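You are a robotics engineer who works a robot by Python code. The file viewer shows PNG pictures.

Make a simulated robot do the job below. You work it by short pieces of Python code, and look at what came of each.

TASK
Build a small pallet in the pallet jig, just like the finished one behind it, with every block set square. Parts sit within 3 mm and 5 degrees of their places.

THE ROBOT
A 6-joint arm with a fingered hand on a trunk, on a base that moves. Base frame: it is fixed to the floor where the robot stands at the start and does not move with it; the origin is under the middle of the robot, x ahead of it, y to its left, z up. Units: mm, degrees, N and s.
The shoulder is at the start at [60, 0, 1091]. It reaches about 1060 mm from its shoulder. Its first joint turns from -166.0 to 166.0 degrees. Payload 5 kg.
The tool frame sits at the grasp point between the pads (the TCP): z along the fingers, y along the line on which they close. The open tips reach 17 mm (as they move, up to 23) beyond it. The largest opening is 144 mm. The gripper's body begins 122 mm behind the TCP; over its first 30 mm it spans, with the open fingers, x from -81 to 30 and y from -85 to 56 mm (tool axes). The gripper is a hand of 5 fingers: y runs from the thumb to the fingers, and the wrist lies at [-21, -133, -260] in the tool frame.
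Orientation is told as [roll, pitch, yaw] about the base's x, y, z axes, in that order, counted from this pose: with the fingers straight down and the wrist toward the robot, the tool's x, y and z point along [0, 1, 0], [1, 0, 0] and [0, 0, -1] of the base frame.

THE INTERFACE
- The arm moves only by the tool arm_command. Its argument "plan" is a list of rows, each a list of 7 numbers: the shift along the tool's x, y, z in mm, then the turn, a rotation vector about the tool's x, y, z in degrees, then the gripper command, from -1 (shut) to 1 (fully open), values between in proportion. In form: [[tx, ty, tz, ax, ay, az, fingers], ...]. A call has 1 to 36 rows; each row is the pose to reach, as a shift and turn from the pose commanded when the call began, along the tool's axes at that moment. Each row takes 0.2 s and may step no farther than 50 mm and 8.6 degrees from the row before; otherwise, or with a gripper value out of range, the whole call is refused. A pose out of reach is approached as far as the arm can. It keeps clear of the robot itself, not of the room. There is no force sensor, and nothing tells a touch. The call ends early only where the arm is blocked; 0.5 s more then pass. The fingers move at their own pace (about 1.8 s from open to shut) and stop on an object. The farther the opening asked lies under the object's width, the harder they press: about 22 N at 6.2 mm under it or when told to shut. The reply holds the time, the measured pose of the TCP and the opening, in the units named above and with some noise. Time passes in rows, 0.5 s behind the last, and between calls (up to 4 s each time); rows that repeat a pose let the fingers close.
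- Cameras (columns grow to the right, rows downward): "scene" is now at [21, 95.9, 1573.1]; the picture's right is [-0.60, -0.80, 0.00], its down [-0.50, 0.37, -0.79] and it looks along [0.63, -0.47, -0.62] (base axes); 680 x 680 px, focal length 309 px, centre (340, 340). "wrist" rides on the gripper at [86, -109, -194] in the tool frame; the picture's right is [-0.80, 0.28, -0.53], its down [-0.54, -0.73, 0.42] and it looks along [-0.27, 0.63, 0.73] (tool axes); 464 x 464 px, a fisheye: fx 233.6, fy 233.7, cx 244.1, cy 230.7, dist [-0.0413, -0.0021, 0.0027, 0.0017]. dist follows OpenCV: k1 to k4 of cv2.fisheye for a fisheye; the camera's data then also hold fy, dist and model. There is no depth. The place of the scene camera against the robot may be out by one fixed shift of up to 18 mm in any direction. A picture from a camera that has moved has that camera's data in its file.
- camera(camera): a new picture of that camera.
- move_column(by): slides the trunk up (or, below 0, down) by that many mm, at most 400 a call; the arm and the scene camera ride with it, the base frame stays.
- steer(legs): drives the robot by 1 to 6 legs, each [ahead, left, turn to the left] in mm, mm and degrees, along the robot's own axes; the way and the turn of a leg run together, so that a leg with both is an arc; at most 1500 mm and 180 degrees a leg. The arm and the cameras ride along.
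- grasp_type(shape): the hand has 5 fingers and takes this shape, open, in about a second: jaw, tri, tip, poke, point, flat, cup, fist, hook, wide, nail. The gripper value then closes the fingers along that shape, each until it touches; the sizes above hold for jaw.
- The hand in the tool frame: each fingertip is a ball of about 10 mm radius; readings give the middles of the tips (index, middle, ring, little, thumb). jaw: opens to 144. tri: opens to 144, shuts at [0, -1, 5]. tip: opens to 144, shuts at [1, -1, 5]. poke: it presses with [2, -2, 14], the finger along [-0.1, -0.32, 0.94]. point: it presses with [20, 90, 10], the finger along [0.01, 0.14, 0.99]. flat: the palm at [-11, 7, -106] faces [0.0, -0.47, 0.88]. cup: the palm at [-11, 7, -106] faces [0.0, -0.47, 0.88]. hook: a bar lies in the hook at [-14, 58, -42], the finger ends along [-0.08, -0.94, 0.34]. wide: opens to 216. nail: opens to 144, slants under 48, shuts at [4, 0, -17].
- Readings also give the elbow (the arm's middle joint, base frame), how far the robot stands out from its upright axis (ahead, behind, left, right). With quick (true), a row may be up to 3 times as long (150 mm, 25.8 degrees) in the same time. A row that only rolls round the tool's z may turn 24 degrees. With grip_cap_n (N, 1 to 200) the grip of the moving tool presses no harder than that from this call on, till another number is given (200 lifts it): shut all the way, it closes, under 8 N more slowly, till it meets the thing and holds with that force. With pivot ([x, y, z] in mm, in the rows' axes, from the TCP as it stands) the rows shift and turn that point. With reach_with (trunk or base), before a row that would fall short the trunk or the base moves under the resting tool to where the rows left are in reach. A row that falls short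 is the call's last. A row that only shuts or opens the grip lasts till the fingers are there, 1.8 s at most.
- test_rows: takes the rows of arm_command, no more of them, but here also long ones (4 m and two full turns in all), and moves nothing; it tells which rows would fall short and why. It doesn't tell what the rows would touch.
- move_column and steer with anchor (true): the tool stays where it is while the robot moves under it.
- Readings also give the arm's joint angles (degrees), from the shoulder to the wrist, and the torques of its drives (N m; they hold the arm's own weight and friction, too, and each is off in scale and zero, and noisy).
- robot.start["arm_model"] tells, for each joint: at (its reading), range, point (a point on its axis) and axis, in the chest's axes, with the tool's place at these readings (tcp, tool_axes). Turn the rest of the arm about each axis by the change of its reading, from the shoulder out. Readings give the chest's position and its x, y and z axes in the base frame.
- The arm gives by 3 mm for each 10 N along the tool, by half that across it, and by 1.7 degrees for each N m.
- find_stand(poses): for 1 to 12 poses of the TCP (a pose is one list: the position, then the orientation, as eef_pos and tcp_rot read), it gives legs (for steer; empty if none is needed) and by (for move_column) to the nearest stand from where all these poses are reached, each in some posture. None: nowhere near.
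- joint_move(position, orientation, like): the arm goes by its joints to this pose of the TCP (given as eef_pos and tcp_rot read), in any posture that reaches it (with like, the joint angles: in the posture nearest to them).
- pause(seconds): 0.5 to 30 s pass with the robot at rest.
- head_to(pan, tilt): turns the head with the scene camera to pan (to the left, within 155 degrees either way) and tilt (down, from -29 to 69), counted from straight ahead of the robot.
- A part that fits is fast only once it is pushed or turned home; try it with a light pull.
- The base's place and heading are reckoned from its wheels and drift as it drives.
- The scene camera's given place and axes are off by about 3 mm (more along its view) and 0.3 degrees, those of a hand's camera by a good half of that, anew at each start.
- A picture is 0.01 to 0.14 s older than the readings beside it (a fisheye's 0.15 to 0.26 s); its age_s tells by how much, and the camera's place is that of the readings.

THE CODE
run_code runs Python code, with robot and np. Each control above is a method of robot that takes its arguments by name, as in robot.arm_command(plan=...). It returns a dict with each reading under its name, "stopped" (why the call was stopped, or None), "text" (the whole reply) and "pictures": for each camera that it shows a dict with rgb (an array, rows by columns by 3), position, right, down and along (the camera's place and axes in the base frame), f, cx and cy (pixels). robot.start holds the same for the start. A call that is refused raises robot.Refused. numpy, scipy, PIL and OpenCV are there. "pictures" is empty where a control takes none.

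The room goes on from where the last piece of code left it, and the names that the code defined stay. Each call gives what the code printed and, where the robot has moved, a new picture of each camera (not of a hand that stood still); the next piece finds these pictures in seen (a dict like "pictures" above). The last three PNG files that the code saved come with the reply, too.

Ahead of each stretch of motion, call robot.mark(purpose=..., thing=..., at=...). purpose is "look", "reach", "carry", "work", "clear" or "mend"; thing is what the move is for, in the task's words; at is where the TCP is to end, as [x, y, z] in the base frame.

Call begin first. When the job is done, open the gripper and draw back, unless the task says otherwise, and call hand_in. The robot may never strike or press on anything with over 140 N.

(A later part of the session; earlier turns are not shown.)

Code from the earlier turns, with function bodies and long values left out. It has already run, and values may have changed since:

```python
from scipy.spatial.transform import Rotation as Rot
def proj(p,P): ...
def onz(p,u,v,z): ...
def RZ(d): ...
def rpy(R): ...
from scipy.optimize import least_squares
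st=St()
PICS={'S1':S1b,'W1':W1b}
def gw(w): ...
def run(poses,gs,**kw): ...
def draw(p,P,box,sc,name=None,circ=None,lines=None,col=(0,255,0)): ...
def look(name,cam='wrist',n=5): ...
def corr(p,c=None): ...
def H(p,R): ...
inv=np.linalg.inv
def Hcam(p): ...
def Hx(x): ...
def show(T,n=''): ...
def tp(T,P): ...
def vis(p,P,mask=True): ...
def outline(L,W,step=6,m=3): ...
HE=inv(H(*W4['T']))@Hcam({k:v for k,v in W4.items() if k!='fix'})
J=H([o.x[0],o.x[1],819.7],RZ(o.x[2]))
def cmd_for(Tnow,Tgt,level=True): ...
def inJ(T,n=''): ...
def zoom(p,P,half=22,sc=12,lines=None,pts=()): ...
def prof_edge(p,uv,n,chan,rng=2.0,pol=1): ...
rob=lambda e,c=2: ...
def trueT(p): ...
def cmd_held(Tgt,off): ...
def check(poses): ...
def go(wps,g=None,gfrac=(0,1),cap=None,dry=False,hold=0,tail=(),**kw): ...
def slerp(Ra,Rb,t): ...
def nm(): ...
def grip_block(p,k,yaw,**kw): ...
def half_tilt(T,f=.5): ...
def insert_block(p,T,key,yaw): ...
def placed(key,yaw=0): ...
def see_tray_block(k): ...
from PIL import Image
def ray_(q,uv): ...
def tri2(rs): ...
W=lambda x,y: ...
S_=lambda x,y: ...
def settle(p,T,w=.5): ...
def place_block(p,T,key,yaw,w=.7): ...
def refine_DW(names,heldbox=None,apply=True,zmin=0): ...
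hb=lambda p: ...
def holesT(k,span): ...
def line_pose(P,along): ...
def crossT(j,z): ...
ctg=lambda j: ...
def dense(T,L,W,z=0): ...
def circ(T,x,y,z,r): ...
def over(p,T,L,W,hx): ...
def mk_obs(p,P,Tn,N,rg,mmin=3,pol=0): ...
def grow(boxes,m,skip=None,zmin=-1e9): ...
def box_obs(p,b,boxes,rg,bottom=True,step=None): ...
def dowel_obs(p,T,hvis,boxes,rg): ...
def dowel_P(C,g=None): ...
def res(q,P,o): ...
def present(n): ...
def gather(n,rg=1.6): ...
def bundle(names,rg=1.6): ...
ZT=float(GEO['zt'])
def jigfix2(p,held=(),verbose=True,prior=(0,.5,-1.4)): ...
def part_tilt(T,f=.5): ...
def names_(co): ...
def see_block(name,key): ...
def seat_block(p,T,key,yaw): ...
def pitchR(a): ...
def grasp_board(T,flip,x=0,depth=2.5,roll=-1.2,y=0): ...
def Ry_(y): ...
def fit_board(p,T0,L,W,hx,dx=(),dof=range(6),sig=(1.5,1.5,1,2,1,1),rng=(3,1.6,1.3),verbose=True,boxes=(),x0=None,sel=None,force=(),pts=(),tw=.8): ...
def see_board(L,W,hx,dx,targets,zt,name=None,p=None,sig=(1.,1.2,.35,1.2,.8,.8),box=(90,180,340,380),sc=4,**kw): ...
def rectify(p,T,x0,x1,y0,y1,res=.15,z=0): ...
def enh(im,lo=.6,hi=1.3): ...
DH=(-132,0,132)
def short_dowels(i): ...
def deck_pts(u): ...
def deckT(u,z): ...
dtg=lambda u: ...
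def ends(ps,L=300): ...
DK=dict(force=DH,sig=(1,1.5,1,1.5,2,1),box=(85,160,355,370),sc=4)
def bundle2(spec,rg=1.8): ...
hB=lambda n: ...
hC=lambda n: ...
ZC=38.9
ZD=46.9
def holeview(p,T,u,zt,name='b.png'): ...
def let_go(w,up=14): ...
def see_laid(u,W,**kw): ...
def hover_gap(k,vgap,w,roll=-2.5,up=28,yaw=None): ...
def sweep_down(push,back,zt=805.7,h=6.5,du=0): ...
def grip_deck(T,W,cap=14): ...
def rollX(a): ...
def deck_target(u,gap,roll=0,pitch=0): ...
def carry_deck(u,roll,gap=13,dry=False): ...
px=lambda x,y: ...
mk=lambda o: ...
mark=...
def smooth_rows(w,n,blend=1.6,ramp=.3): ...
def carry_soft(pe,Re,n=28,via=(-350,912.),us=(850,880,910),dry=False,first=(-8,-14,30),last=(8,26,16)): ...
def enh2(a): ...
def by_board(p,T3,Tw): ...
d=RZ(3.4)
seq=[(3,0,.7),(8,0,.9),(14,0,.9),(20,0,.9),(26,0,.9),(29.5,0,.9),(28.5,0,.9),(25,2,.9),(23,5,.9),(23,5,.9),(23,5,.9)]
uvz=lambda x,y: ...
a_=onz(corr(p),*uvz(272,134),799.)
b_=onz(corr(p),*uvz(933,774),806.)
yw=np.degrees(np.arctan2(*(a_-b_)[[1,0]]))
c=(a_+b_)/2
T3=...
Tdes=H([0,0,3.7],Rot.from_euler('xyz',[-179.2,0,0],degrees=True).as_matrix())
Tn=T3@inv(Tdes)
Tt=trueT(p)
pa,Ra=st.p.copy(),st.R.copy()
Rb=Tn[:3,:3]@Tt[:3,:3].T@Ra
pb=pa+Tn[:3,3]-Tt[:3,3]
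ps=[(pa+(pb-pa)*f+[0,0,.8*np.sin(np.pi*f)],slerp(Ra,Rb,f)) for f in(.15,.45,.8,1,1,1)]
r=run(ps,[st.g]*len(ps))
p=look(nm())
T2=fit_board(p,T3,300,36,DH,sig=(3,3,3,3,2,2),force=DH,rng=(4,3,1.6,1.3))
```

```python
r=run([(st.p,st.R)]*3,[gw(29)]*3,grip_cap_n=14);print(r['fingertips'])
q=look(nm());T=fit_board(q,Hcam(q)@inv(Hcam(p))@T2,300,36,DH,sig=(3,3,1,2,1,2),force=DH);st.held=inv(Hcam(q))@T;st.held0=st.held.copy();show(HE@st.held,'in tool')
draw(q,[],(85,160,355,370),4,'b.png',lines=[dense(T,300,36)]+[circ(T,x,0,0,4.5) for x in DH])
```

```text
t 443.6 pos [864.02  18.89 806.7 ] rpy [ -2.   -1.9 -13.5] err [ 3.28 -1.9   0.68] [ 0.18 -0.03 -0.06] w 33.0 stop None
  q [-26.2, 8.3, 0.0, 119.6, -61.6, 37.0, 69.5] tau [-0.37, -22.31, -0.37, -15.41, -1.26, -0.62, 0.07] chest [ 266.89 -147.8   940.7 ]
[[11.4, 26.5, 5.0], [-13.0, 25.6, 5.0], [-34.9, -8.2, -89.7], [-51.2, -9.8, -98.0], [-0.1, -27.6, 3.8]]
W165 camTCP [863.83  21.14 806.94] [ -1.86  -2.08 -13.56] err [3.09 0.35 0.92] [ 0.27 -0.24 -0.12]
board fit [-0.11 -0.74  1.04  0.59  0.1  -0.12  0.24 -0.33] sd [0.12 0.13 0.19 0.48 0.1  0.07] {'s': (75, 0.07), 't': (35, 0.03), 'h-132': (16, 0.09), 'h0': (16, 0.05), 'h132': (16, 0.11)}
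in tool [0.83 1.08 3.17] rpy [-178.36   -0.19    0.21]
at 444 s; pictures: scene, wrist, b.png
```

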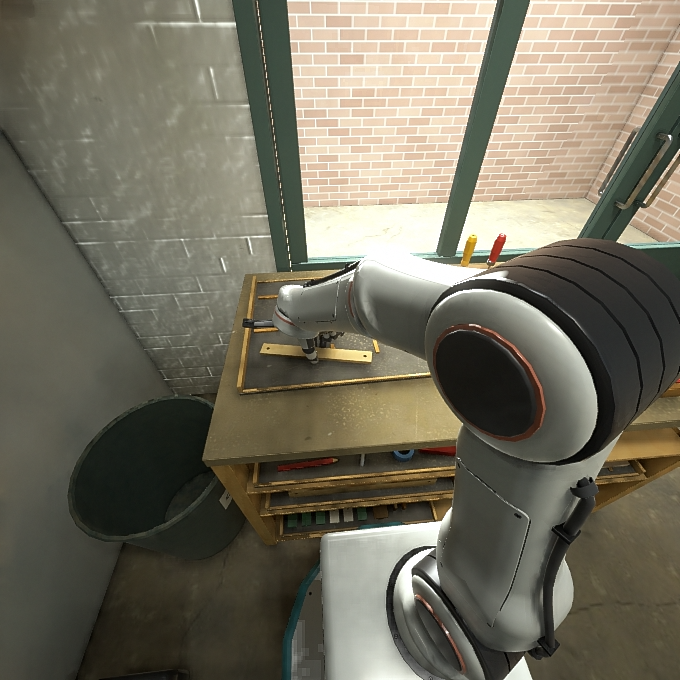

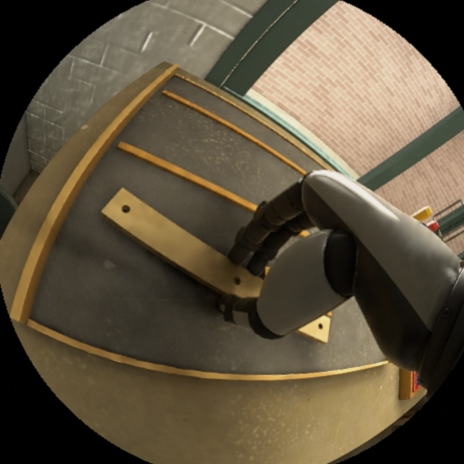

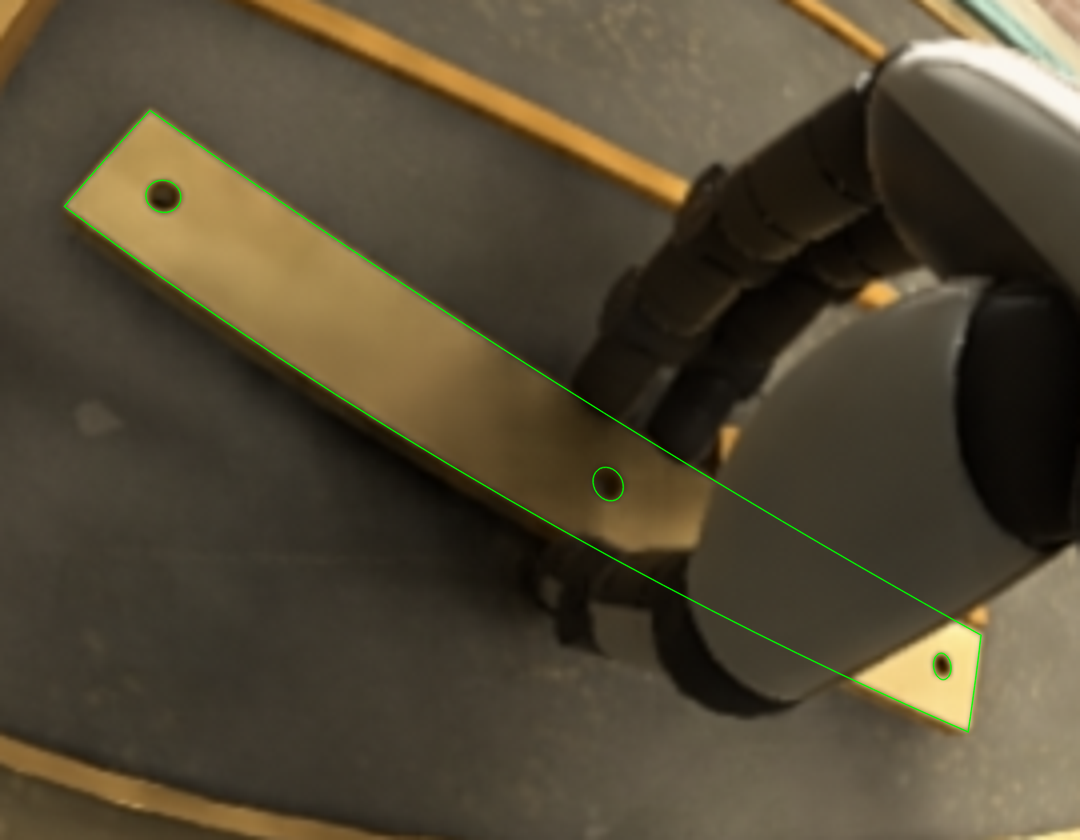

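```python
ud=82;rl=-10.5;pt=1.5;JOFF=np.array([1.5,1.,-2.5])
pe,Re=cmd_held(deck_target(ud,15,rl,pt),-JOFF);mark('carry',st.thing,pe-[0,0,14])
pa,Ra=st.p.copy(),st.R.copy();ps=[(pa+[0,0,z],Ra) for z in(1.5,5,11,16,18,18,18)];r=run(ps,[st.g]*7)
q=look(nm());T=fit_board(q,Hcam(q)@st.held0,300,36,DH,sig=(1,1.5,1,2,2,1),force=DH);show(HE@inv(Hcam(q))@T,'in tool');print(r['fingertips'])
draw(q,[],(85,160,355,370),4,'b.png',lines=[dense(T,300,36)]+[circ(T,x,0,0,4.5) for x in DH])
st.held=inv(Hcam(q))@T;st.held0=st.held.copy()
pe,Re=cmd_held(deck_target(ud,15,rl,pt),-JOFF);print(pe,rpy(Re))
carry_soft(pe,Re,n=28,via=(-250,915.),us=(850,880),first=(0,-14,30),last=(0,40,16),dry=True)
```

```text
t 445.1 pos [863.09  19.55 826.1 ] rpy [ -1.9  -2.1 -13.4] err [ 2.35 -1.25  2.08] [ 0.23 -0.24  0.04] w 32.7 stop None
  q [-26.3, 6.8, 0.0, 118.5, -59.1, 39.0, 65.4] tau [-0.23, -22.16, -0.5, -16.31, -1.27, -0.82, 0.08] chest [ 266.89 -147.8   940.7 ]
W166 camTCP [864.65  21.4  826.  ] [ -1.9   -1.93 -13.49] err [3.91 0.6  1.97] [ 0.27 -0.08 -0.05]
board fit [-0.01  0.04 -0.17  0.16  0.78  0.06  0.34 -0.27] sd [0.13 0.13 0.2  0.48 0.11 0.07] {'s': (77, 0.08), 't': (36, 0.08), 'h-132': (16, 0.07), 'h0': (13, 0.1), 'h132': (16, 0.14)}
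in tool [0.82 1.03 3.33] rpy [-178.21   -0.97    0.12]
[[11.8, 24.4, 5.6], [-13.0, 25.6, 5.0], [-35.0, -7.4, -92.0], [-53.0, -7.8, -100.6], [-0.1, -27.6, 3.8]]
[ 862.71 -677.19  894.44] [-0.53  8.7  -0.92]
nearest to screwdrivers 263.0 max u 905.0
[ 2.  5. 13. 18. 23. 29. 31. 34. 34. 34. 34. 34. 34. 34. 34. 34. 34. 34. 34. 34. 34. 31. 29. 23. 18. 13.  5.  2.  0.  0.  0.]
rows 31 ik 0.0 maxstep [ 5.  5.  7.  7.  4. 10.] min|J5| 34.0 end [ 50.  49.  43.  -2.  84. -79.]
over the dowel tips [None, None, None, None, None, None, None, None, None, None, None, None, None, None, 40, 38, 35, 33, 30, 29, 27, 26, 23, 19, 14, 10, 8, 8, 8, 8, 8]
at 445 s; pictures: scene, wrist, b.png
```

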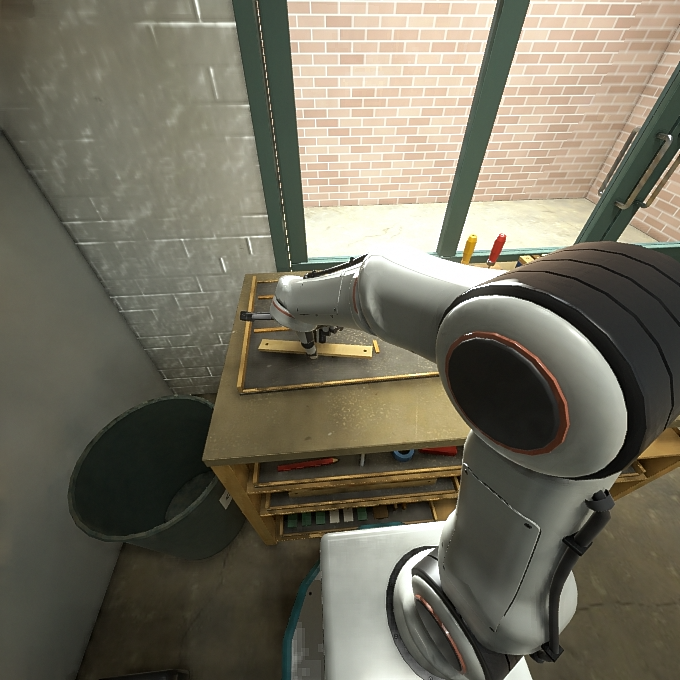

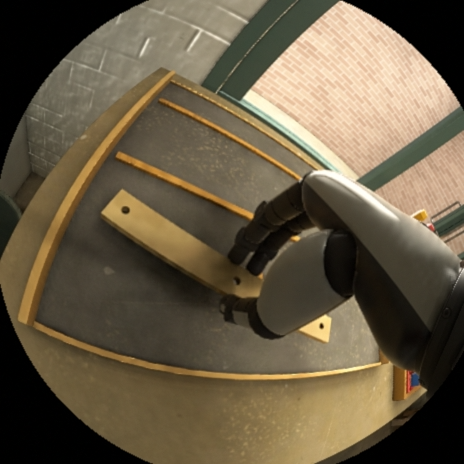

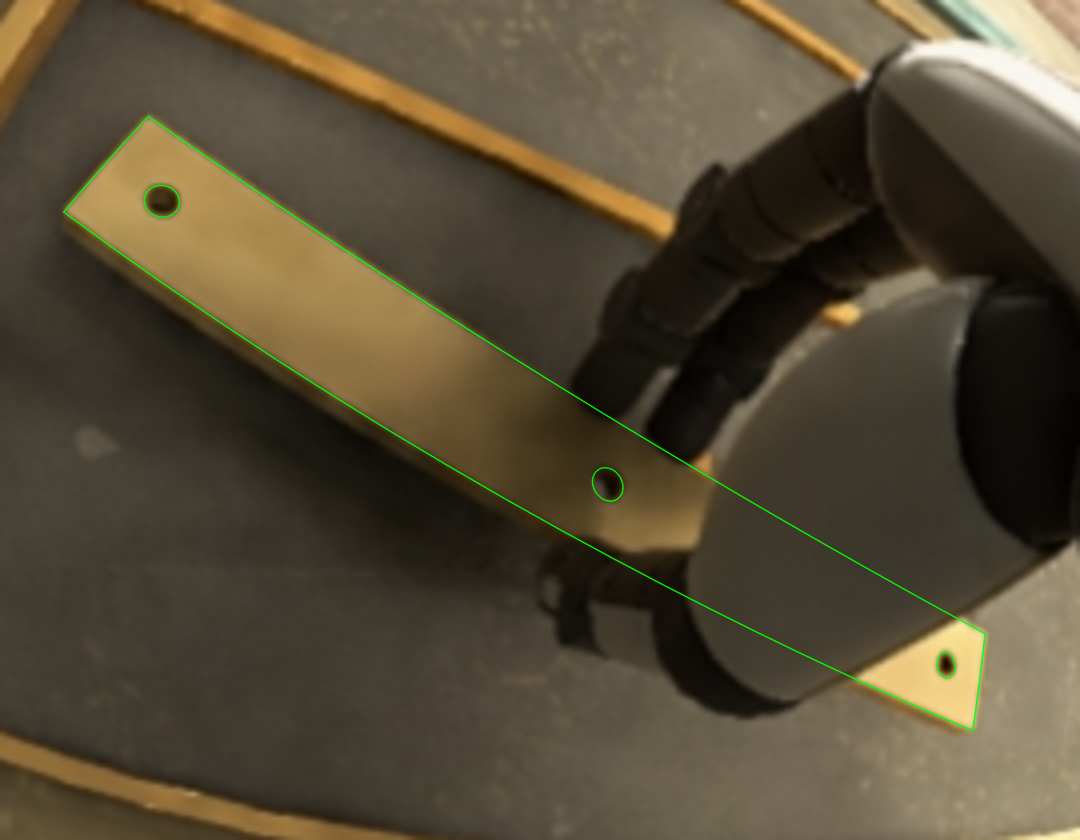

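```python
r=carry_soft(pe,Re,n=28,via=(-250,915.),us=(850,880),first=(0,-14,30),last=(0,40,16))
if r['gripper_width']>30.5:
    p,T=see_board(300,36,DH,(),dtg(ud),ZT,**DK);show(HE@st.held,'in tool')
    print(tp(inv(J)@trueT(p),np.array(p['r']['fingertips'])).round(1)[[0,1,4]])
```

```text
nearest to screwdrivers 263.0 max u 905.0
[ 2.  5. 13. 18. 23. 29. 31. 34. 34. 34. 34. 34. 34. 34. 34. 34. 34. 34. 34. 34. 34. 31. 29. 23. 18. 13.  5.  2.  0.  0.  0.]
rows 31 ik 0.0 maxstep [ 5.  5.  7.  7.  4. 10.] min|J5| 34.0 end [ 50.  49.  43.  -2.  84. -79.]
over the dowel tips [None, None, None, None, None, None, None, None, None, None, None, None, None, None, 40, 38, 35, 33, 30, 29, 27, 26, 23, 19, 14, 10, 8, 8, 8, 8, 8]
t 452.5 pos [ 863.19 -679.1   895.1 ] rpy [-0.7  8.5 -1.1] err [ 0.48 -1.91  0.66] [-0.18 -0.2  -0.16] w 30.0 stop None
  q [50.3, 48.3, 0.0, 43.5, -1.3, 82.9, -78.4] tau [0.16, -38.45, 0.09, -17.9, 1.59, -0.18, 0.11] chest [ 267.02 -149.95  939.8 ]
at 453 s; pictures: scene, wrist
```

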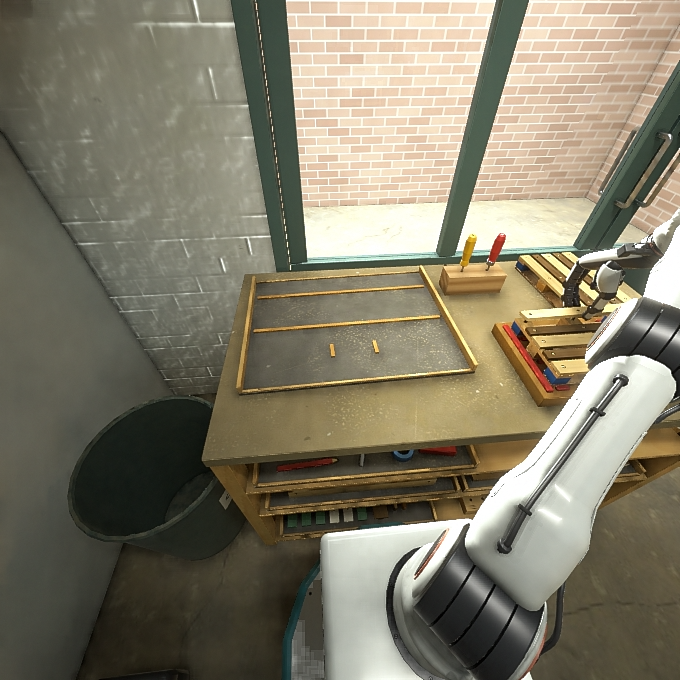

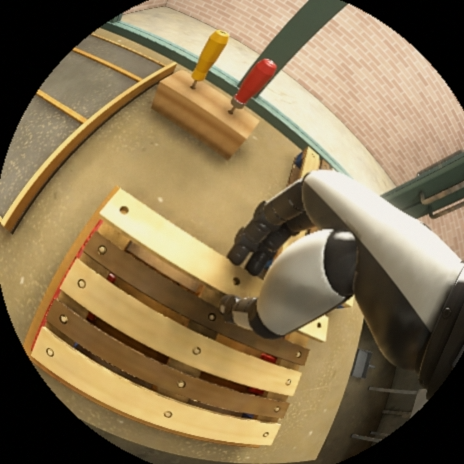

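```python
p,T=see_board(300,36,DH,(),dtg(ud),ZT,**DK);show(HE@st.held,'in tool')
print(tp(inv(J)@trueT(p),np.array(p['r']['fingertips'])).round(1)[[0,1,4]]);holeview(p,T,ud,ZT)
```

```text
W167 camTCP [ 863.49 -677.75  894.97] [-0.67  8.34 -1.08] err [ 0.78 -0.56  0.53] [-0.15 -0.37 -0.15]
board fit [ 0.56  0.25  0.5   0.26 -1.41  0.84 -0.07 -0.31] sd [0.12 0.13 0.21 0.48 0.1  0.08] {'s': (43, 0.04), 't': (35, 0.06), 'h-132': (15, 0.16), 'h0': (16, 0.06), 'h132': (14, 0.12)}
jigfix [-0.02  0.94 -3.84  0.03  0.04  0.02] {'b': (297, 0.27), 'g': (10, 0.78)} sd [0.3  0.35 0.21] true-cmd [ 0.67  0.53 -3.38]
board [82.91  0.24 68.43] rpy [10.44  0.08 90.53]
bottom holes - dowel tips [[-0.1, 0.3, 12.2], [-1.1, 0.2, 12.0], [-2.2, 0.2, 11.8]] [[12.6, 24.7, 6.1], [-12.2, 25.1, 4.8], [-35.8, -6.1, -92.8], [-53.0, -7.8, -100.6], [0.1, -28.0, 3.7]]
in tool [1.39 0.79 2.83] rpy [-177.94    0.47   -0.67]
[[106.1  11.3  61.6]
 [106.7 -13.4  63.1]
 [ 54.3  -1.   71.8]]
at 453 s; pictures: a.png, b.png
```

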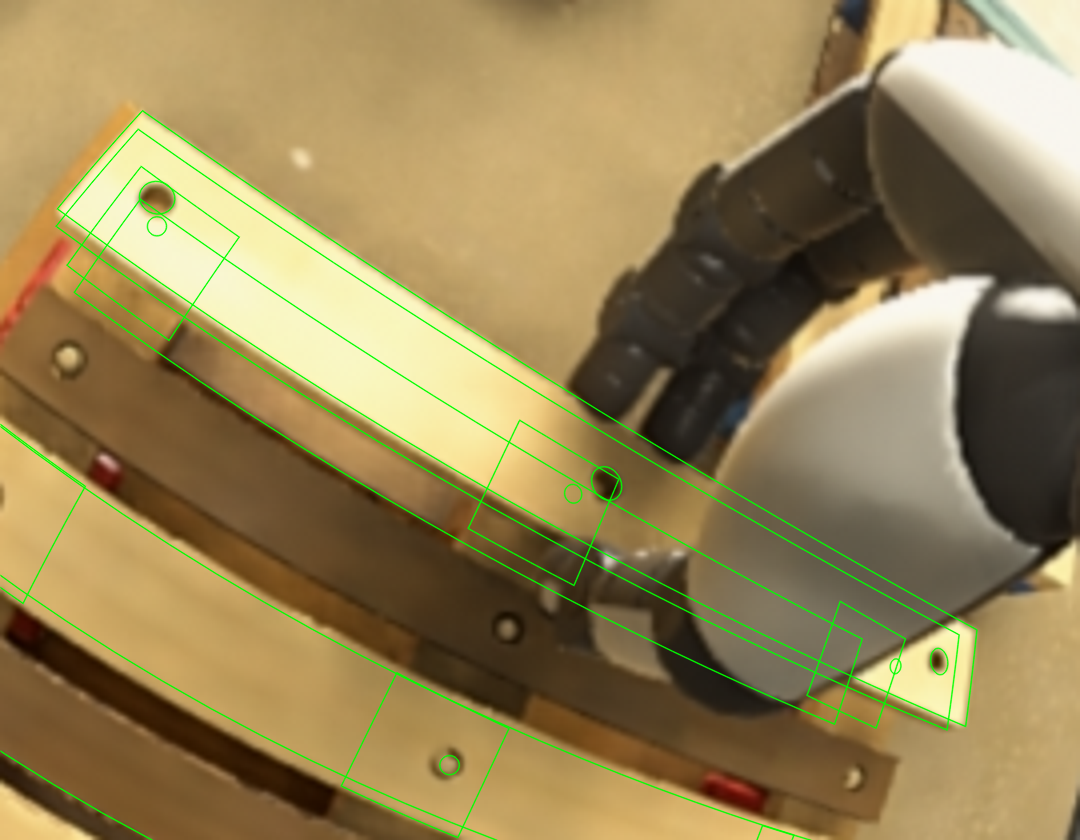

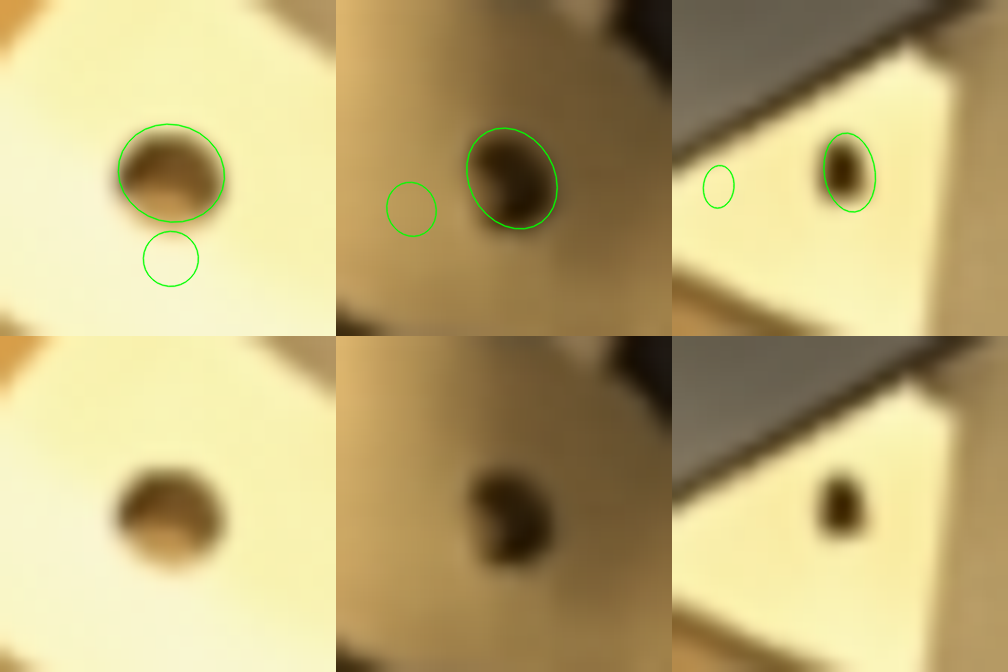

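```python
rows=[]
for k in('W121','W129','W114'):
    pp=PICS[k]
    rows.append(np.hstack([zoom(pp,tp(J,[*t,44]),12,14,lines=[circ(J,*t,ZT,2.5),circ(J,*t,ZC,4.5)]) for x,t in dtg(82)[::-1]]))
Image.fromarray(np.vstack(rows)).save('a.png')
rows=[np.hstack([zoom(p,tp(J,[*t,ZD]),10,14,lines=[circ(J,*t,z,2.5)]) for x,t in dtg(u)[::-1]]) for u,z in((41,ZD),(0,ZT),(-41,ZD))]
Image.fromarray(np.vstack(rows)).save('b.png')
```

```text
at 453 s; pictures: a.png, b.png
```

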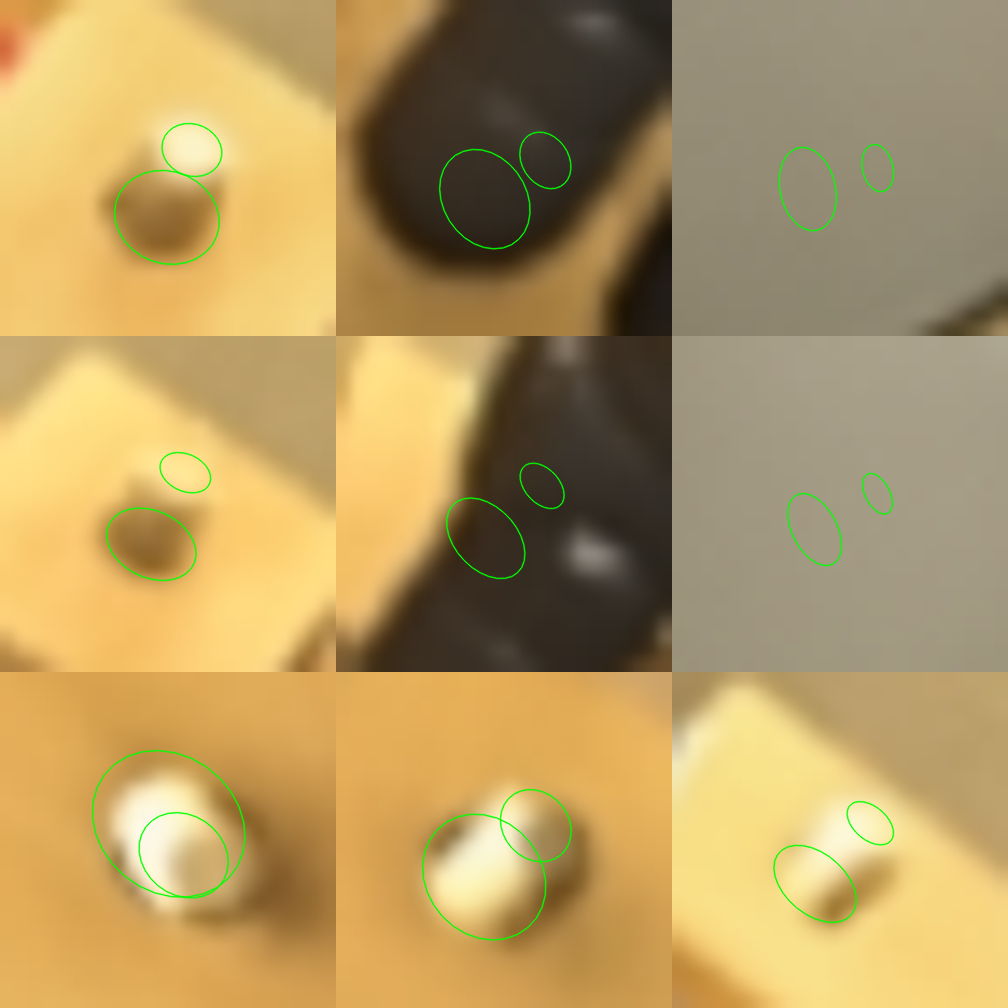

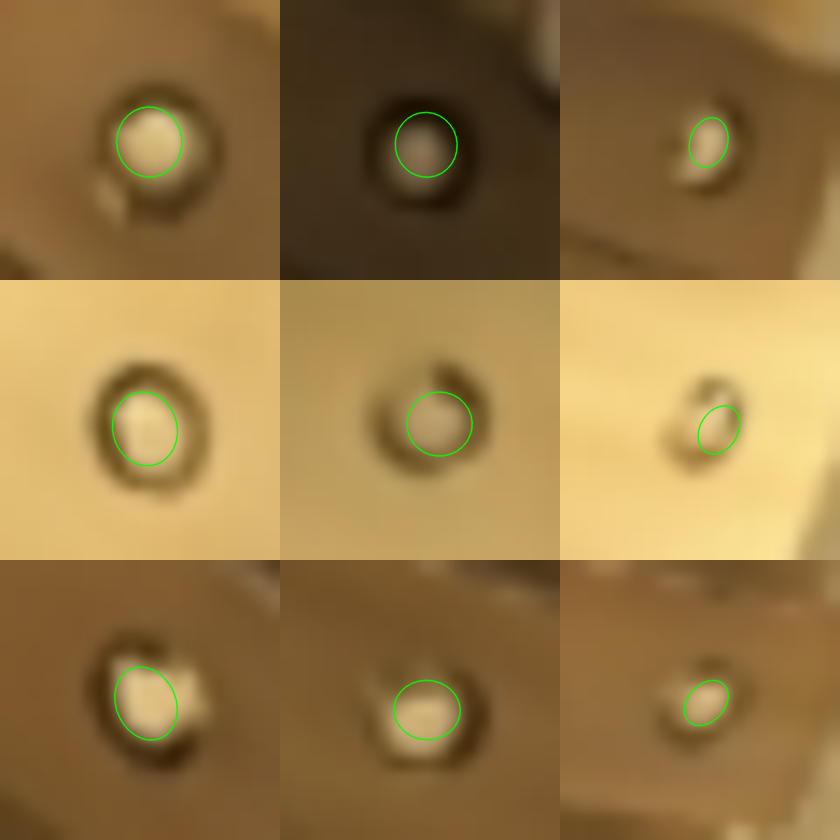

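```python
JM0=np.array([.9,.7]);st.held0=st.held.copy()
Tg=H([-.2,0,0],np.eye(3))@deck_target(ud,7.3,-10.5,1.2)
go([cmd_for(settle(p,T,.6),Tg)],vmax=4,ease=False,hold=3)
p,T=see_board(300,36,DH,(),dtg(ud),ZT,**DK);show(HE@st.held,'in tool')
print(tp(inv(J)@trueT(p),np.array(p['r']['fingertips'])).round(1)[[0,1,4]]);holeview(p,T,ud,ZT)
```

```text
rows 5 ik 0.0 maxstep [0. 1. 2. 0. 2. 1.] min|J5| 80.0 end [ 50.  47.  46.  -1.  80. -77.]
t 454.0 pos [ 865.09 -679.15  887.7 ] rpy [-1.4  8.7 -1.6] err [ 1.76 -1.85  0.57] [ 0.26 -0.06 -0.11] w 30.5 stop None
  q [49.9, 47.4, 0.0, 45.8, -1.0, 80.2, -77.3] tau [-0.14, -38.23, -0.26, -17.62, 1.58, -0.37, 0.07] chest [ 267.02 -149.95  939.8 ]
W168 camTCP [ 864.9  -676.55  887.53] [-1.47  8.68 -1.65] err [1.58 0.75 0.39] [ 0.19 -0.08 -0.14]
board fit [ 0.19 -0.67 -0.33 -2.28  1.82 -1.04 -0.05 -0.32] sd [0.13 0.13 0.2  0.55 0.11 0.08] {'s': (52, 0.33), 't': (34, 0.11), 'h-132': (16, 0.05), 'h0': (16, 0.13), 'h132': (13, 0.27)}
jigfix [-0.3   0.53 -3.    0.07 -0.01 -0.04] {'b': (292, 0.35), 'g': (21, 0.3)} sd [0.28 0.33 0.2 ] true-cmd [ 1.25  1.47 -2.7 ]
board [84.69  1.22 61.32] rpy [ 8.44  2.79 89.31]
bottom holes - dowel tips [[-0.9, 1.0, 11.3], [0.9, 0.9, 4.9], [2.7, 0.7, -1.5]] [[12.6, 24.7, 6.1], [-12.2, 25.1, 4.8], [-36.2, -6.4, -92.1], [-52.1, -7.9, -99.7], [-0.6, -27.5, 3.8]]
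in tool [1.59 1.45 3.19] rpy [179.77  -1.37   0.34]
[[107.3  11.9  54.7]
 [107.7 -12.9  56.5]
 [ 56.   -0.6  65.1]]
at 454 s; pictures: scene, wrist, a.png, b.png
```

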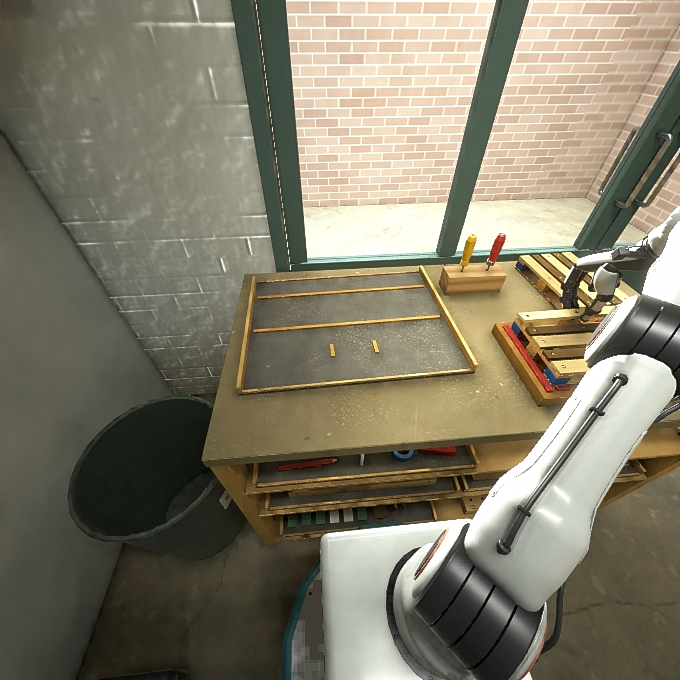

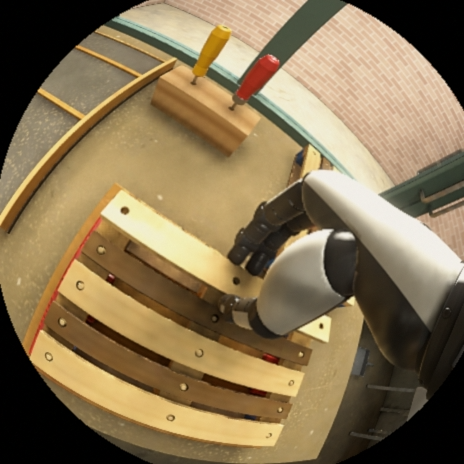

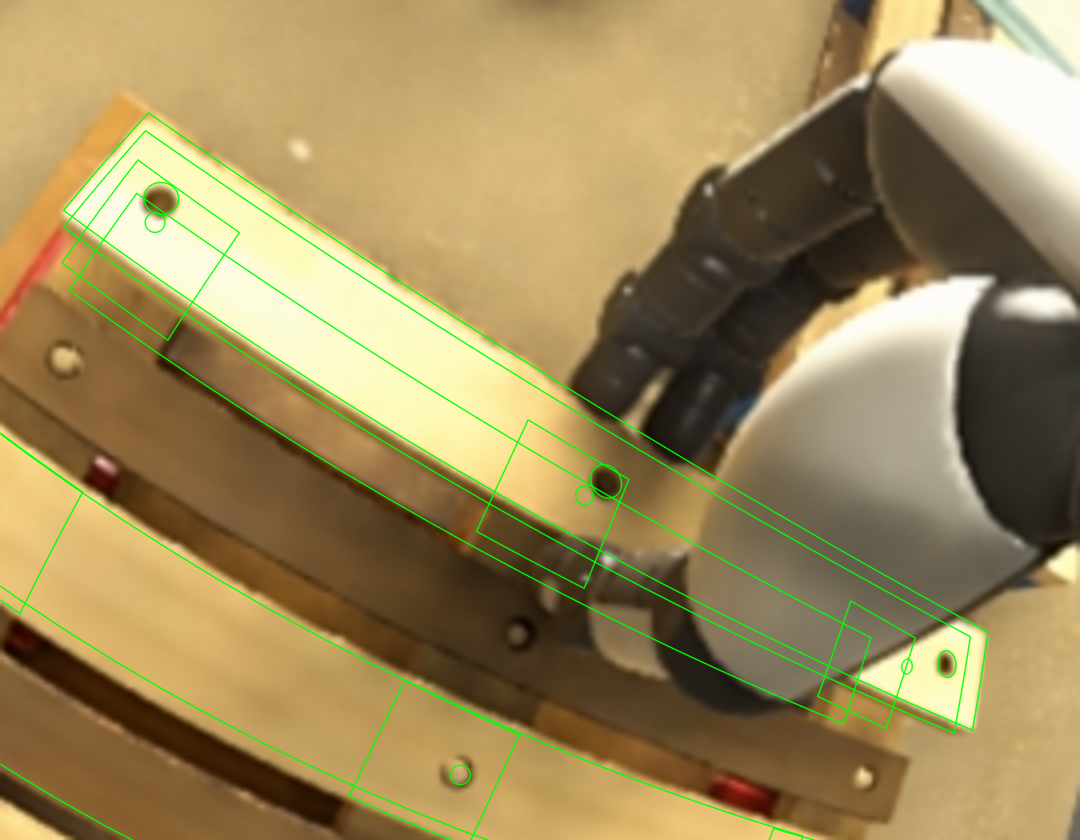

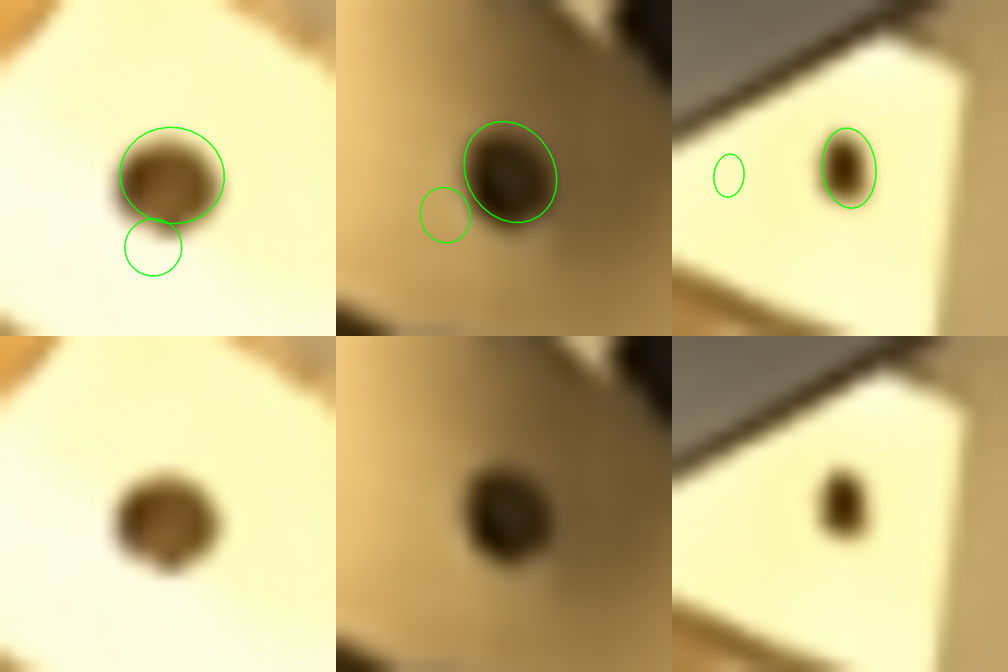

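```python
def endview(p,T,name='a.png'):
    L=[dense(T,300,36),dense(T@H([0,0,-8],np.eye(3)),300,36)]+[circ(T,x,0,0,4.5) for x in DH]
    a=[zoom(p,tp(T,[x,0,-3]),24,10,lines=L) for x in(128,40,-132)];b=[zoom(p,tp(T,[x,0,-3]),24,10) for x in(128,40,-132)]
    Image.fromarray(np.vstack([np.hstack(a),np.hstack(b)])).save(name)
endview(p,T)
print(p['rgb'][215:235:2,135:165:3].reshape(-1,3).max(0),p['rgb'][222,140])
```

```text
[254 252 226] [253 252 215]
at 454 s; pictures: a.png
```

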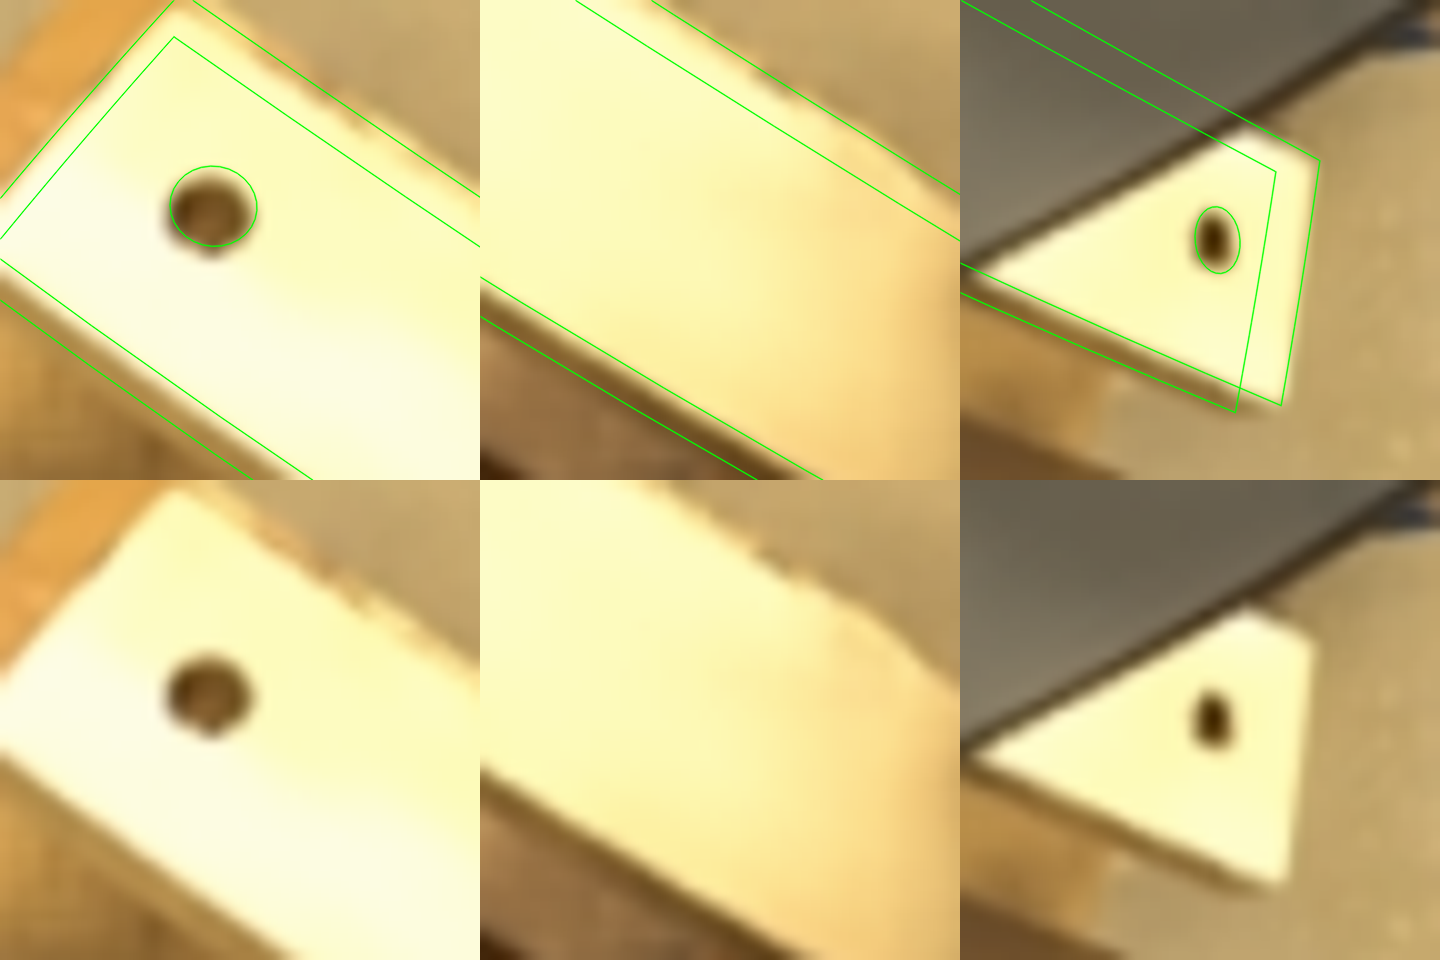

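```python
def fit_top(p,T0,W=36,sig=(1.5,1.5,1,1.5,2,1.5),verbose=True):
    q=corr(p);ch=p['rgb'][...,2].astype(float);x=np.zeros(8)
    P0,N0=outline(300,W,4);a=np.arange(16)*np.pi/8;U=np.c_[np.cos(a),np.sin(a),0*a]
    P0=np.vstack([P0]+[U*4.5+[h,0,0] for h in DH]);N0=np.vstack([N0]+[-U]*3);ish=np.arange(len(P0))>=len(P0)-48
    for rg in(2.2,1.5,1.2):
        T=T0@Hx(x[:6]);P=tp(T,P0);N=N0@T[:3,:3].T;Tn=np.cross(N,T[:3,2]);uv=proj(q,P);t=proj(q,P+Tn*.3)-proj(q,P-Tn*.3);n=np.c_[-t[:,1],t[:,0]];n/=np.linalg.norm(n,axis=1)[:,None]
        n*=np.sign(((proj(q,P+N*.3)-uv)*n).sum(1))[:,None];o,m=prof_edge(p,uv,n,ch,rg,-1)
        k=(m>4)&((vis(p,P+3*N)&vis(p,P-3*N))|ish);ob=uv+o[:,None]*n
        f=lambda x,raw=False:((proj(q,tp(T0@Hx(x[:6]),P0[k]))-ob[k])*n[k]).sum(1)+np.where(ish[k],x[7],x[6])
        s_=least_squares(lambda x:np.r_[rob(f(x)/.35),x[:6]/sig,x[6:]/.5],x);x=s_.x
    if verbose:print('top fit',x,'sd',np.sqrt(np.diag(inv(s_.jac.T@s_.jac)))[:6].round(2),k.sum(),np.median(np.abs(f(x))).round(2))
    return T0@Hx(x[:6])
def see_top(p,u,zt=ZT):
    T=fit_top(p,Hcam(p)@st.held0);st.held=inv(Hcam(p))@T;jigfix2(p,[(T,300,36,8)]);T=Hcam(p)@st.held;inJ(T,'board');show(HE@st.held,'in tool');st.pic=p;st.T=T
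    st.err=np.array([tp(inv(J)@T,[x,0,-8])-[*t,zt] for x,t in dtg(u)]);print('bottom holes - dowel tips',st.err.round(1).tolist());return T
h0=inv(HE)@H([.82,1.03,3.33],Rot.from_euler('xyz',[-178.21,-.97,.12],degrees=True).as_matrix())
for k in('W158','W165','W166','W167','W168'):
    pp=PICS[k];T=fit_top(pp,Hcam(pp)@h0);show(HE@inv(Hcam(pp))@T,k)
st.held0=h0;T=see_top(p,ud);endview(p,T)
```

```text
top fit [-0.81 -0.15  0.15 -0.21 -1.71  0.94  0.12  0.46] sd [0.11 0.14 0.2  0.75 0.12 0.07] 131 0.07
W158 [0.01 1.18 3.17] rpy [-178.42    0.77   -0.77]
top fit [-0.01 -0.16  0.19  0.22 -0.79 -0.04  0.13  0.41] sd [0.12 0.13 0.2  0.56 0.1  0.07] 137 0.06
W165 [0.82 1.2  3.14] rpy [-177.99   -0.19    0.18]
top fit [ 0.1  -0.14  0.08  0.05  0.06 -0.05  0.1   0.33] sd [0.13 0.13 0.2  0.57 0.11 0.07] 133 0.05
W166 [0.92 1.18 3.26] rpy [-178.16   -1.03    0.16]
top fit [ 0.28  0.53 -0.28 -0.77 -1.69  0.97  0.09  0.38] sd [0.11 0.13 0.2  0.59 0.1  0.07] 136 0.06
W167 [1.09 0.5  3.6 ] rpy [-178.97    0.75   -0.81]
top fit [ 0.53  0.09 -0.45  0.2   0.29 -0.01  0.19  0.4 ] sd [0.11 0.13 0.19 0.59 0.1  0.06] 133 0.09
W168 [1.34 0.93 3.79] rpy [-178.01   -1.26    0.12]
top fit [ 0.53  0.09 -0.45  0.2   0.29 -0.01  0.19  0.4 ] sd [0.11 0.13 0.19 0.59 0.1  0.06] 133 0.09
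jigfix [-0.3   0.61 -3.06  0.06  0.   -0.03] {'b': (290, 0.35), 'g': (20, 0.29)} sd [0.28 0.33 0.21] true-cmd [ 1.24  1.52 -2.76]
board [84.07  1.02 60.76] rpy [10.68  2.66 89.52]
in tool [1.34 0.93 3.79] rpy [-178.01   -1.26    0.12]
bottom holes - dowel tips [[-1.3, 0.9, 10.5], [-0.0, 0.7, 4.4], [1.3, 0.6, -1.7]]
at 454 s; pictures: a.png
```

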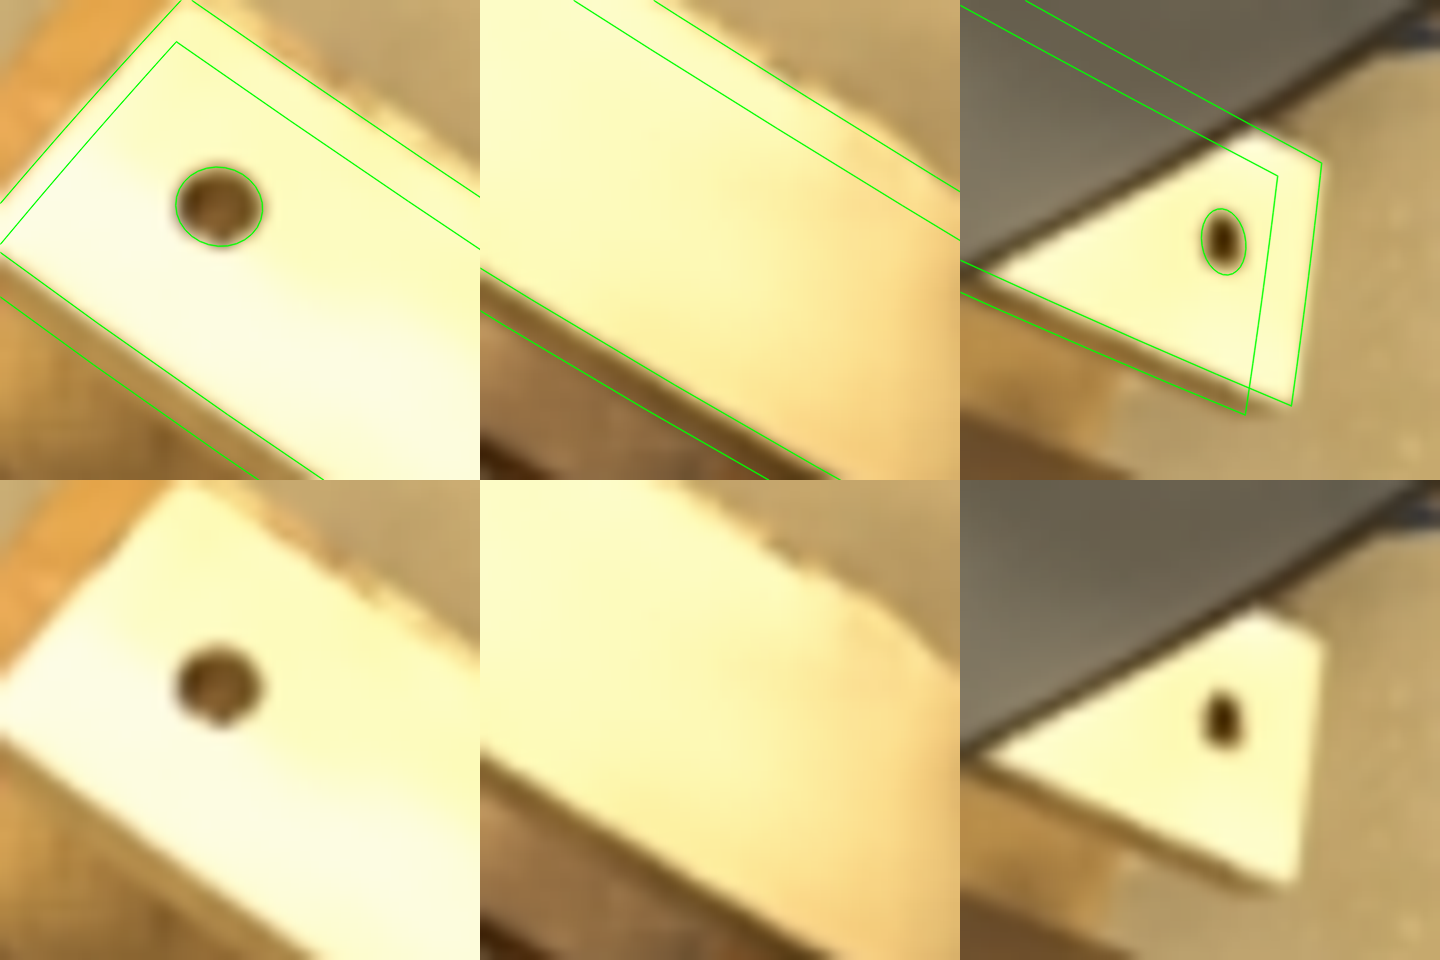

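```python
st.held0=st.held.copy();JM0=np.array([1.,.9])
Tg=H([-.2,0,0],np.eye(3))@deck_target(ud,1.6,-10.5,1.6)
pa,Ra=st.p.copy(),st.R.copy();pb,Rb=cmd_for(settle(p,T,.6),Tg);print(pb-pa)
Ry=RZ(np.degrees(Rot.from_matrix(Rb@Ra.T).as_rotvec()[2]))@Ra
ps=[(pa+(pb-pa)*[min(1,2.5*f+.3),min(1,2.5*f+.3),f],slerp(Ry,Rb,f)) for f in(.12,.4,.75,1,1,1)];assert check(ps);r=run(ps,[st.g]*len(ps))
p=look(nm());T=see_top(p,ud);print(tp(inv(J)@trueT(p),np.array(r['fingertips'])).round(1)[[0,1,4]]);holeview(p,T,ud,ZT)
```

```text
[-0.26 -0.63 -5.43]
rows 6 ik 0.0 maxstep [0. 0. 0. 0. 0. 1.] min|J5| 80.0 end [ 50.  48.  45.  -0.  81. -79.]
t 455.7 pos [ 864.54 -677.33  881.4 ] rpy [-0.5  8.8 -0.9] err [ 1.47  0.59 -0.3 ] [ 0.1   0.23 -0.11] w 30.2 stop None
  q [50.2, 48.5, 0.0, 44.8, -0.7, 81.4, -78.3] tau [0.06, -38.94, -0.26, -17.74, 1.71, -0.11, 0.05] chest [ 267.02 -149.95  939.8 ]
W169 camTCP [ 863.7  -675.08  881.89] [-0.54  8.68 -1.01] err [0.63 2.84 0.19] [ 0.06  0.11 -0.22]
top fit [-0.1   0.02 -0.25  0.15 -1.07 -0.14  0.12  0.38] sd [0.11 0.13 0.19 0.56 0.09 0.06] 140 0.06
jigfix [ 0.45 -0.62 -3.24 -0.01  0.02  0.03] {'b': (292, 0.32), 'g': (14, 0.86)} sd [0.28 0.33 0.21] true-cmd [ 1.07  2.22 -3.05]
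board [83.55  1.05 54.82] rpy [10.83  0.77 89.74]
in tool [1.24 0.9  4.03] rpy [-177.86   -0.19    0.29]
bottom holes - dowel tips [[-1.3, 1.0, 0.2], [-0.5, 1.0, -1.6], [0.3, 1.0, -3.4]]
[[106.8  12.4  49.1]
 [107.4 -12.4  50.5]
 [ 55.5  -0.7  59.4]]
at 456 s; pictures: scene, wrist, b.png
```

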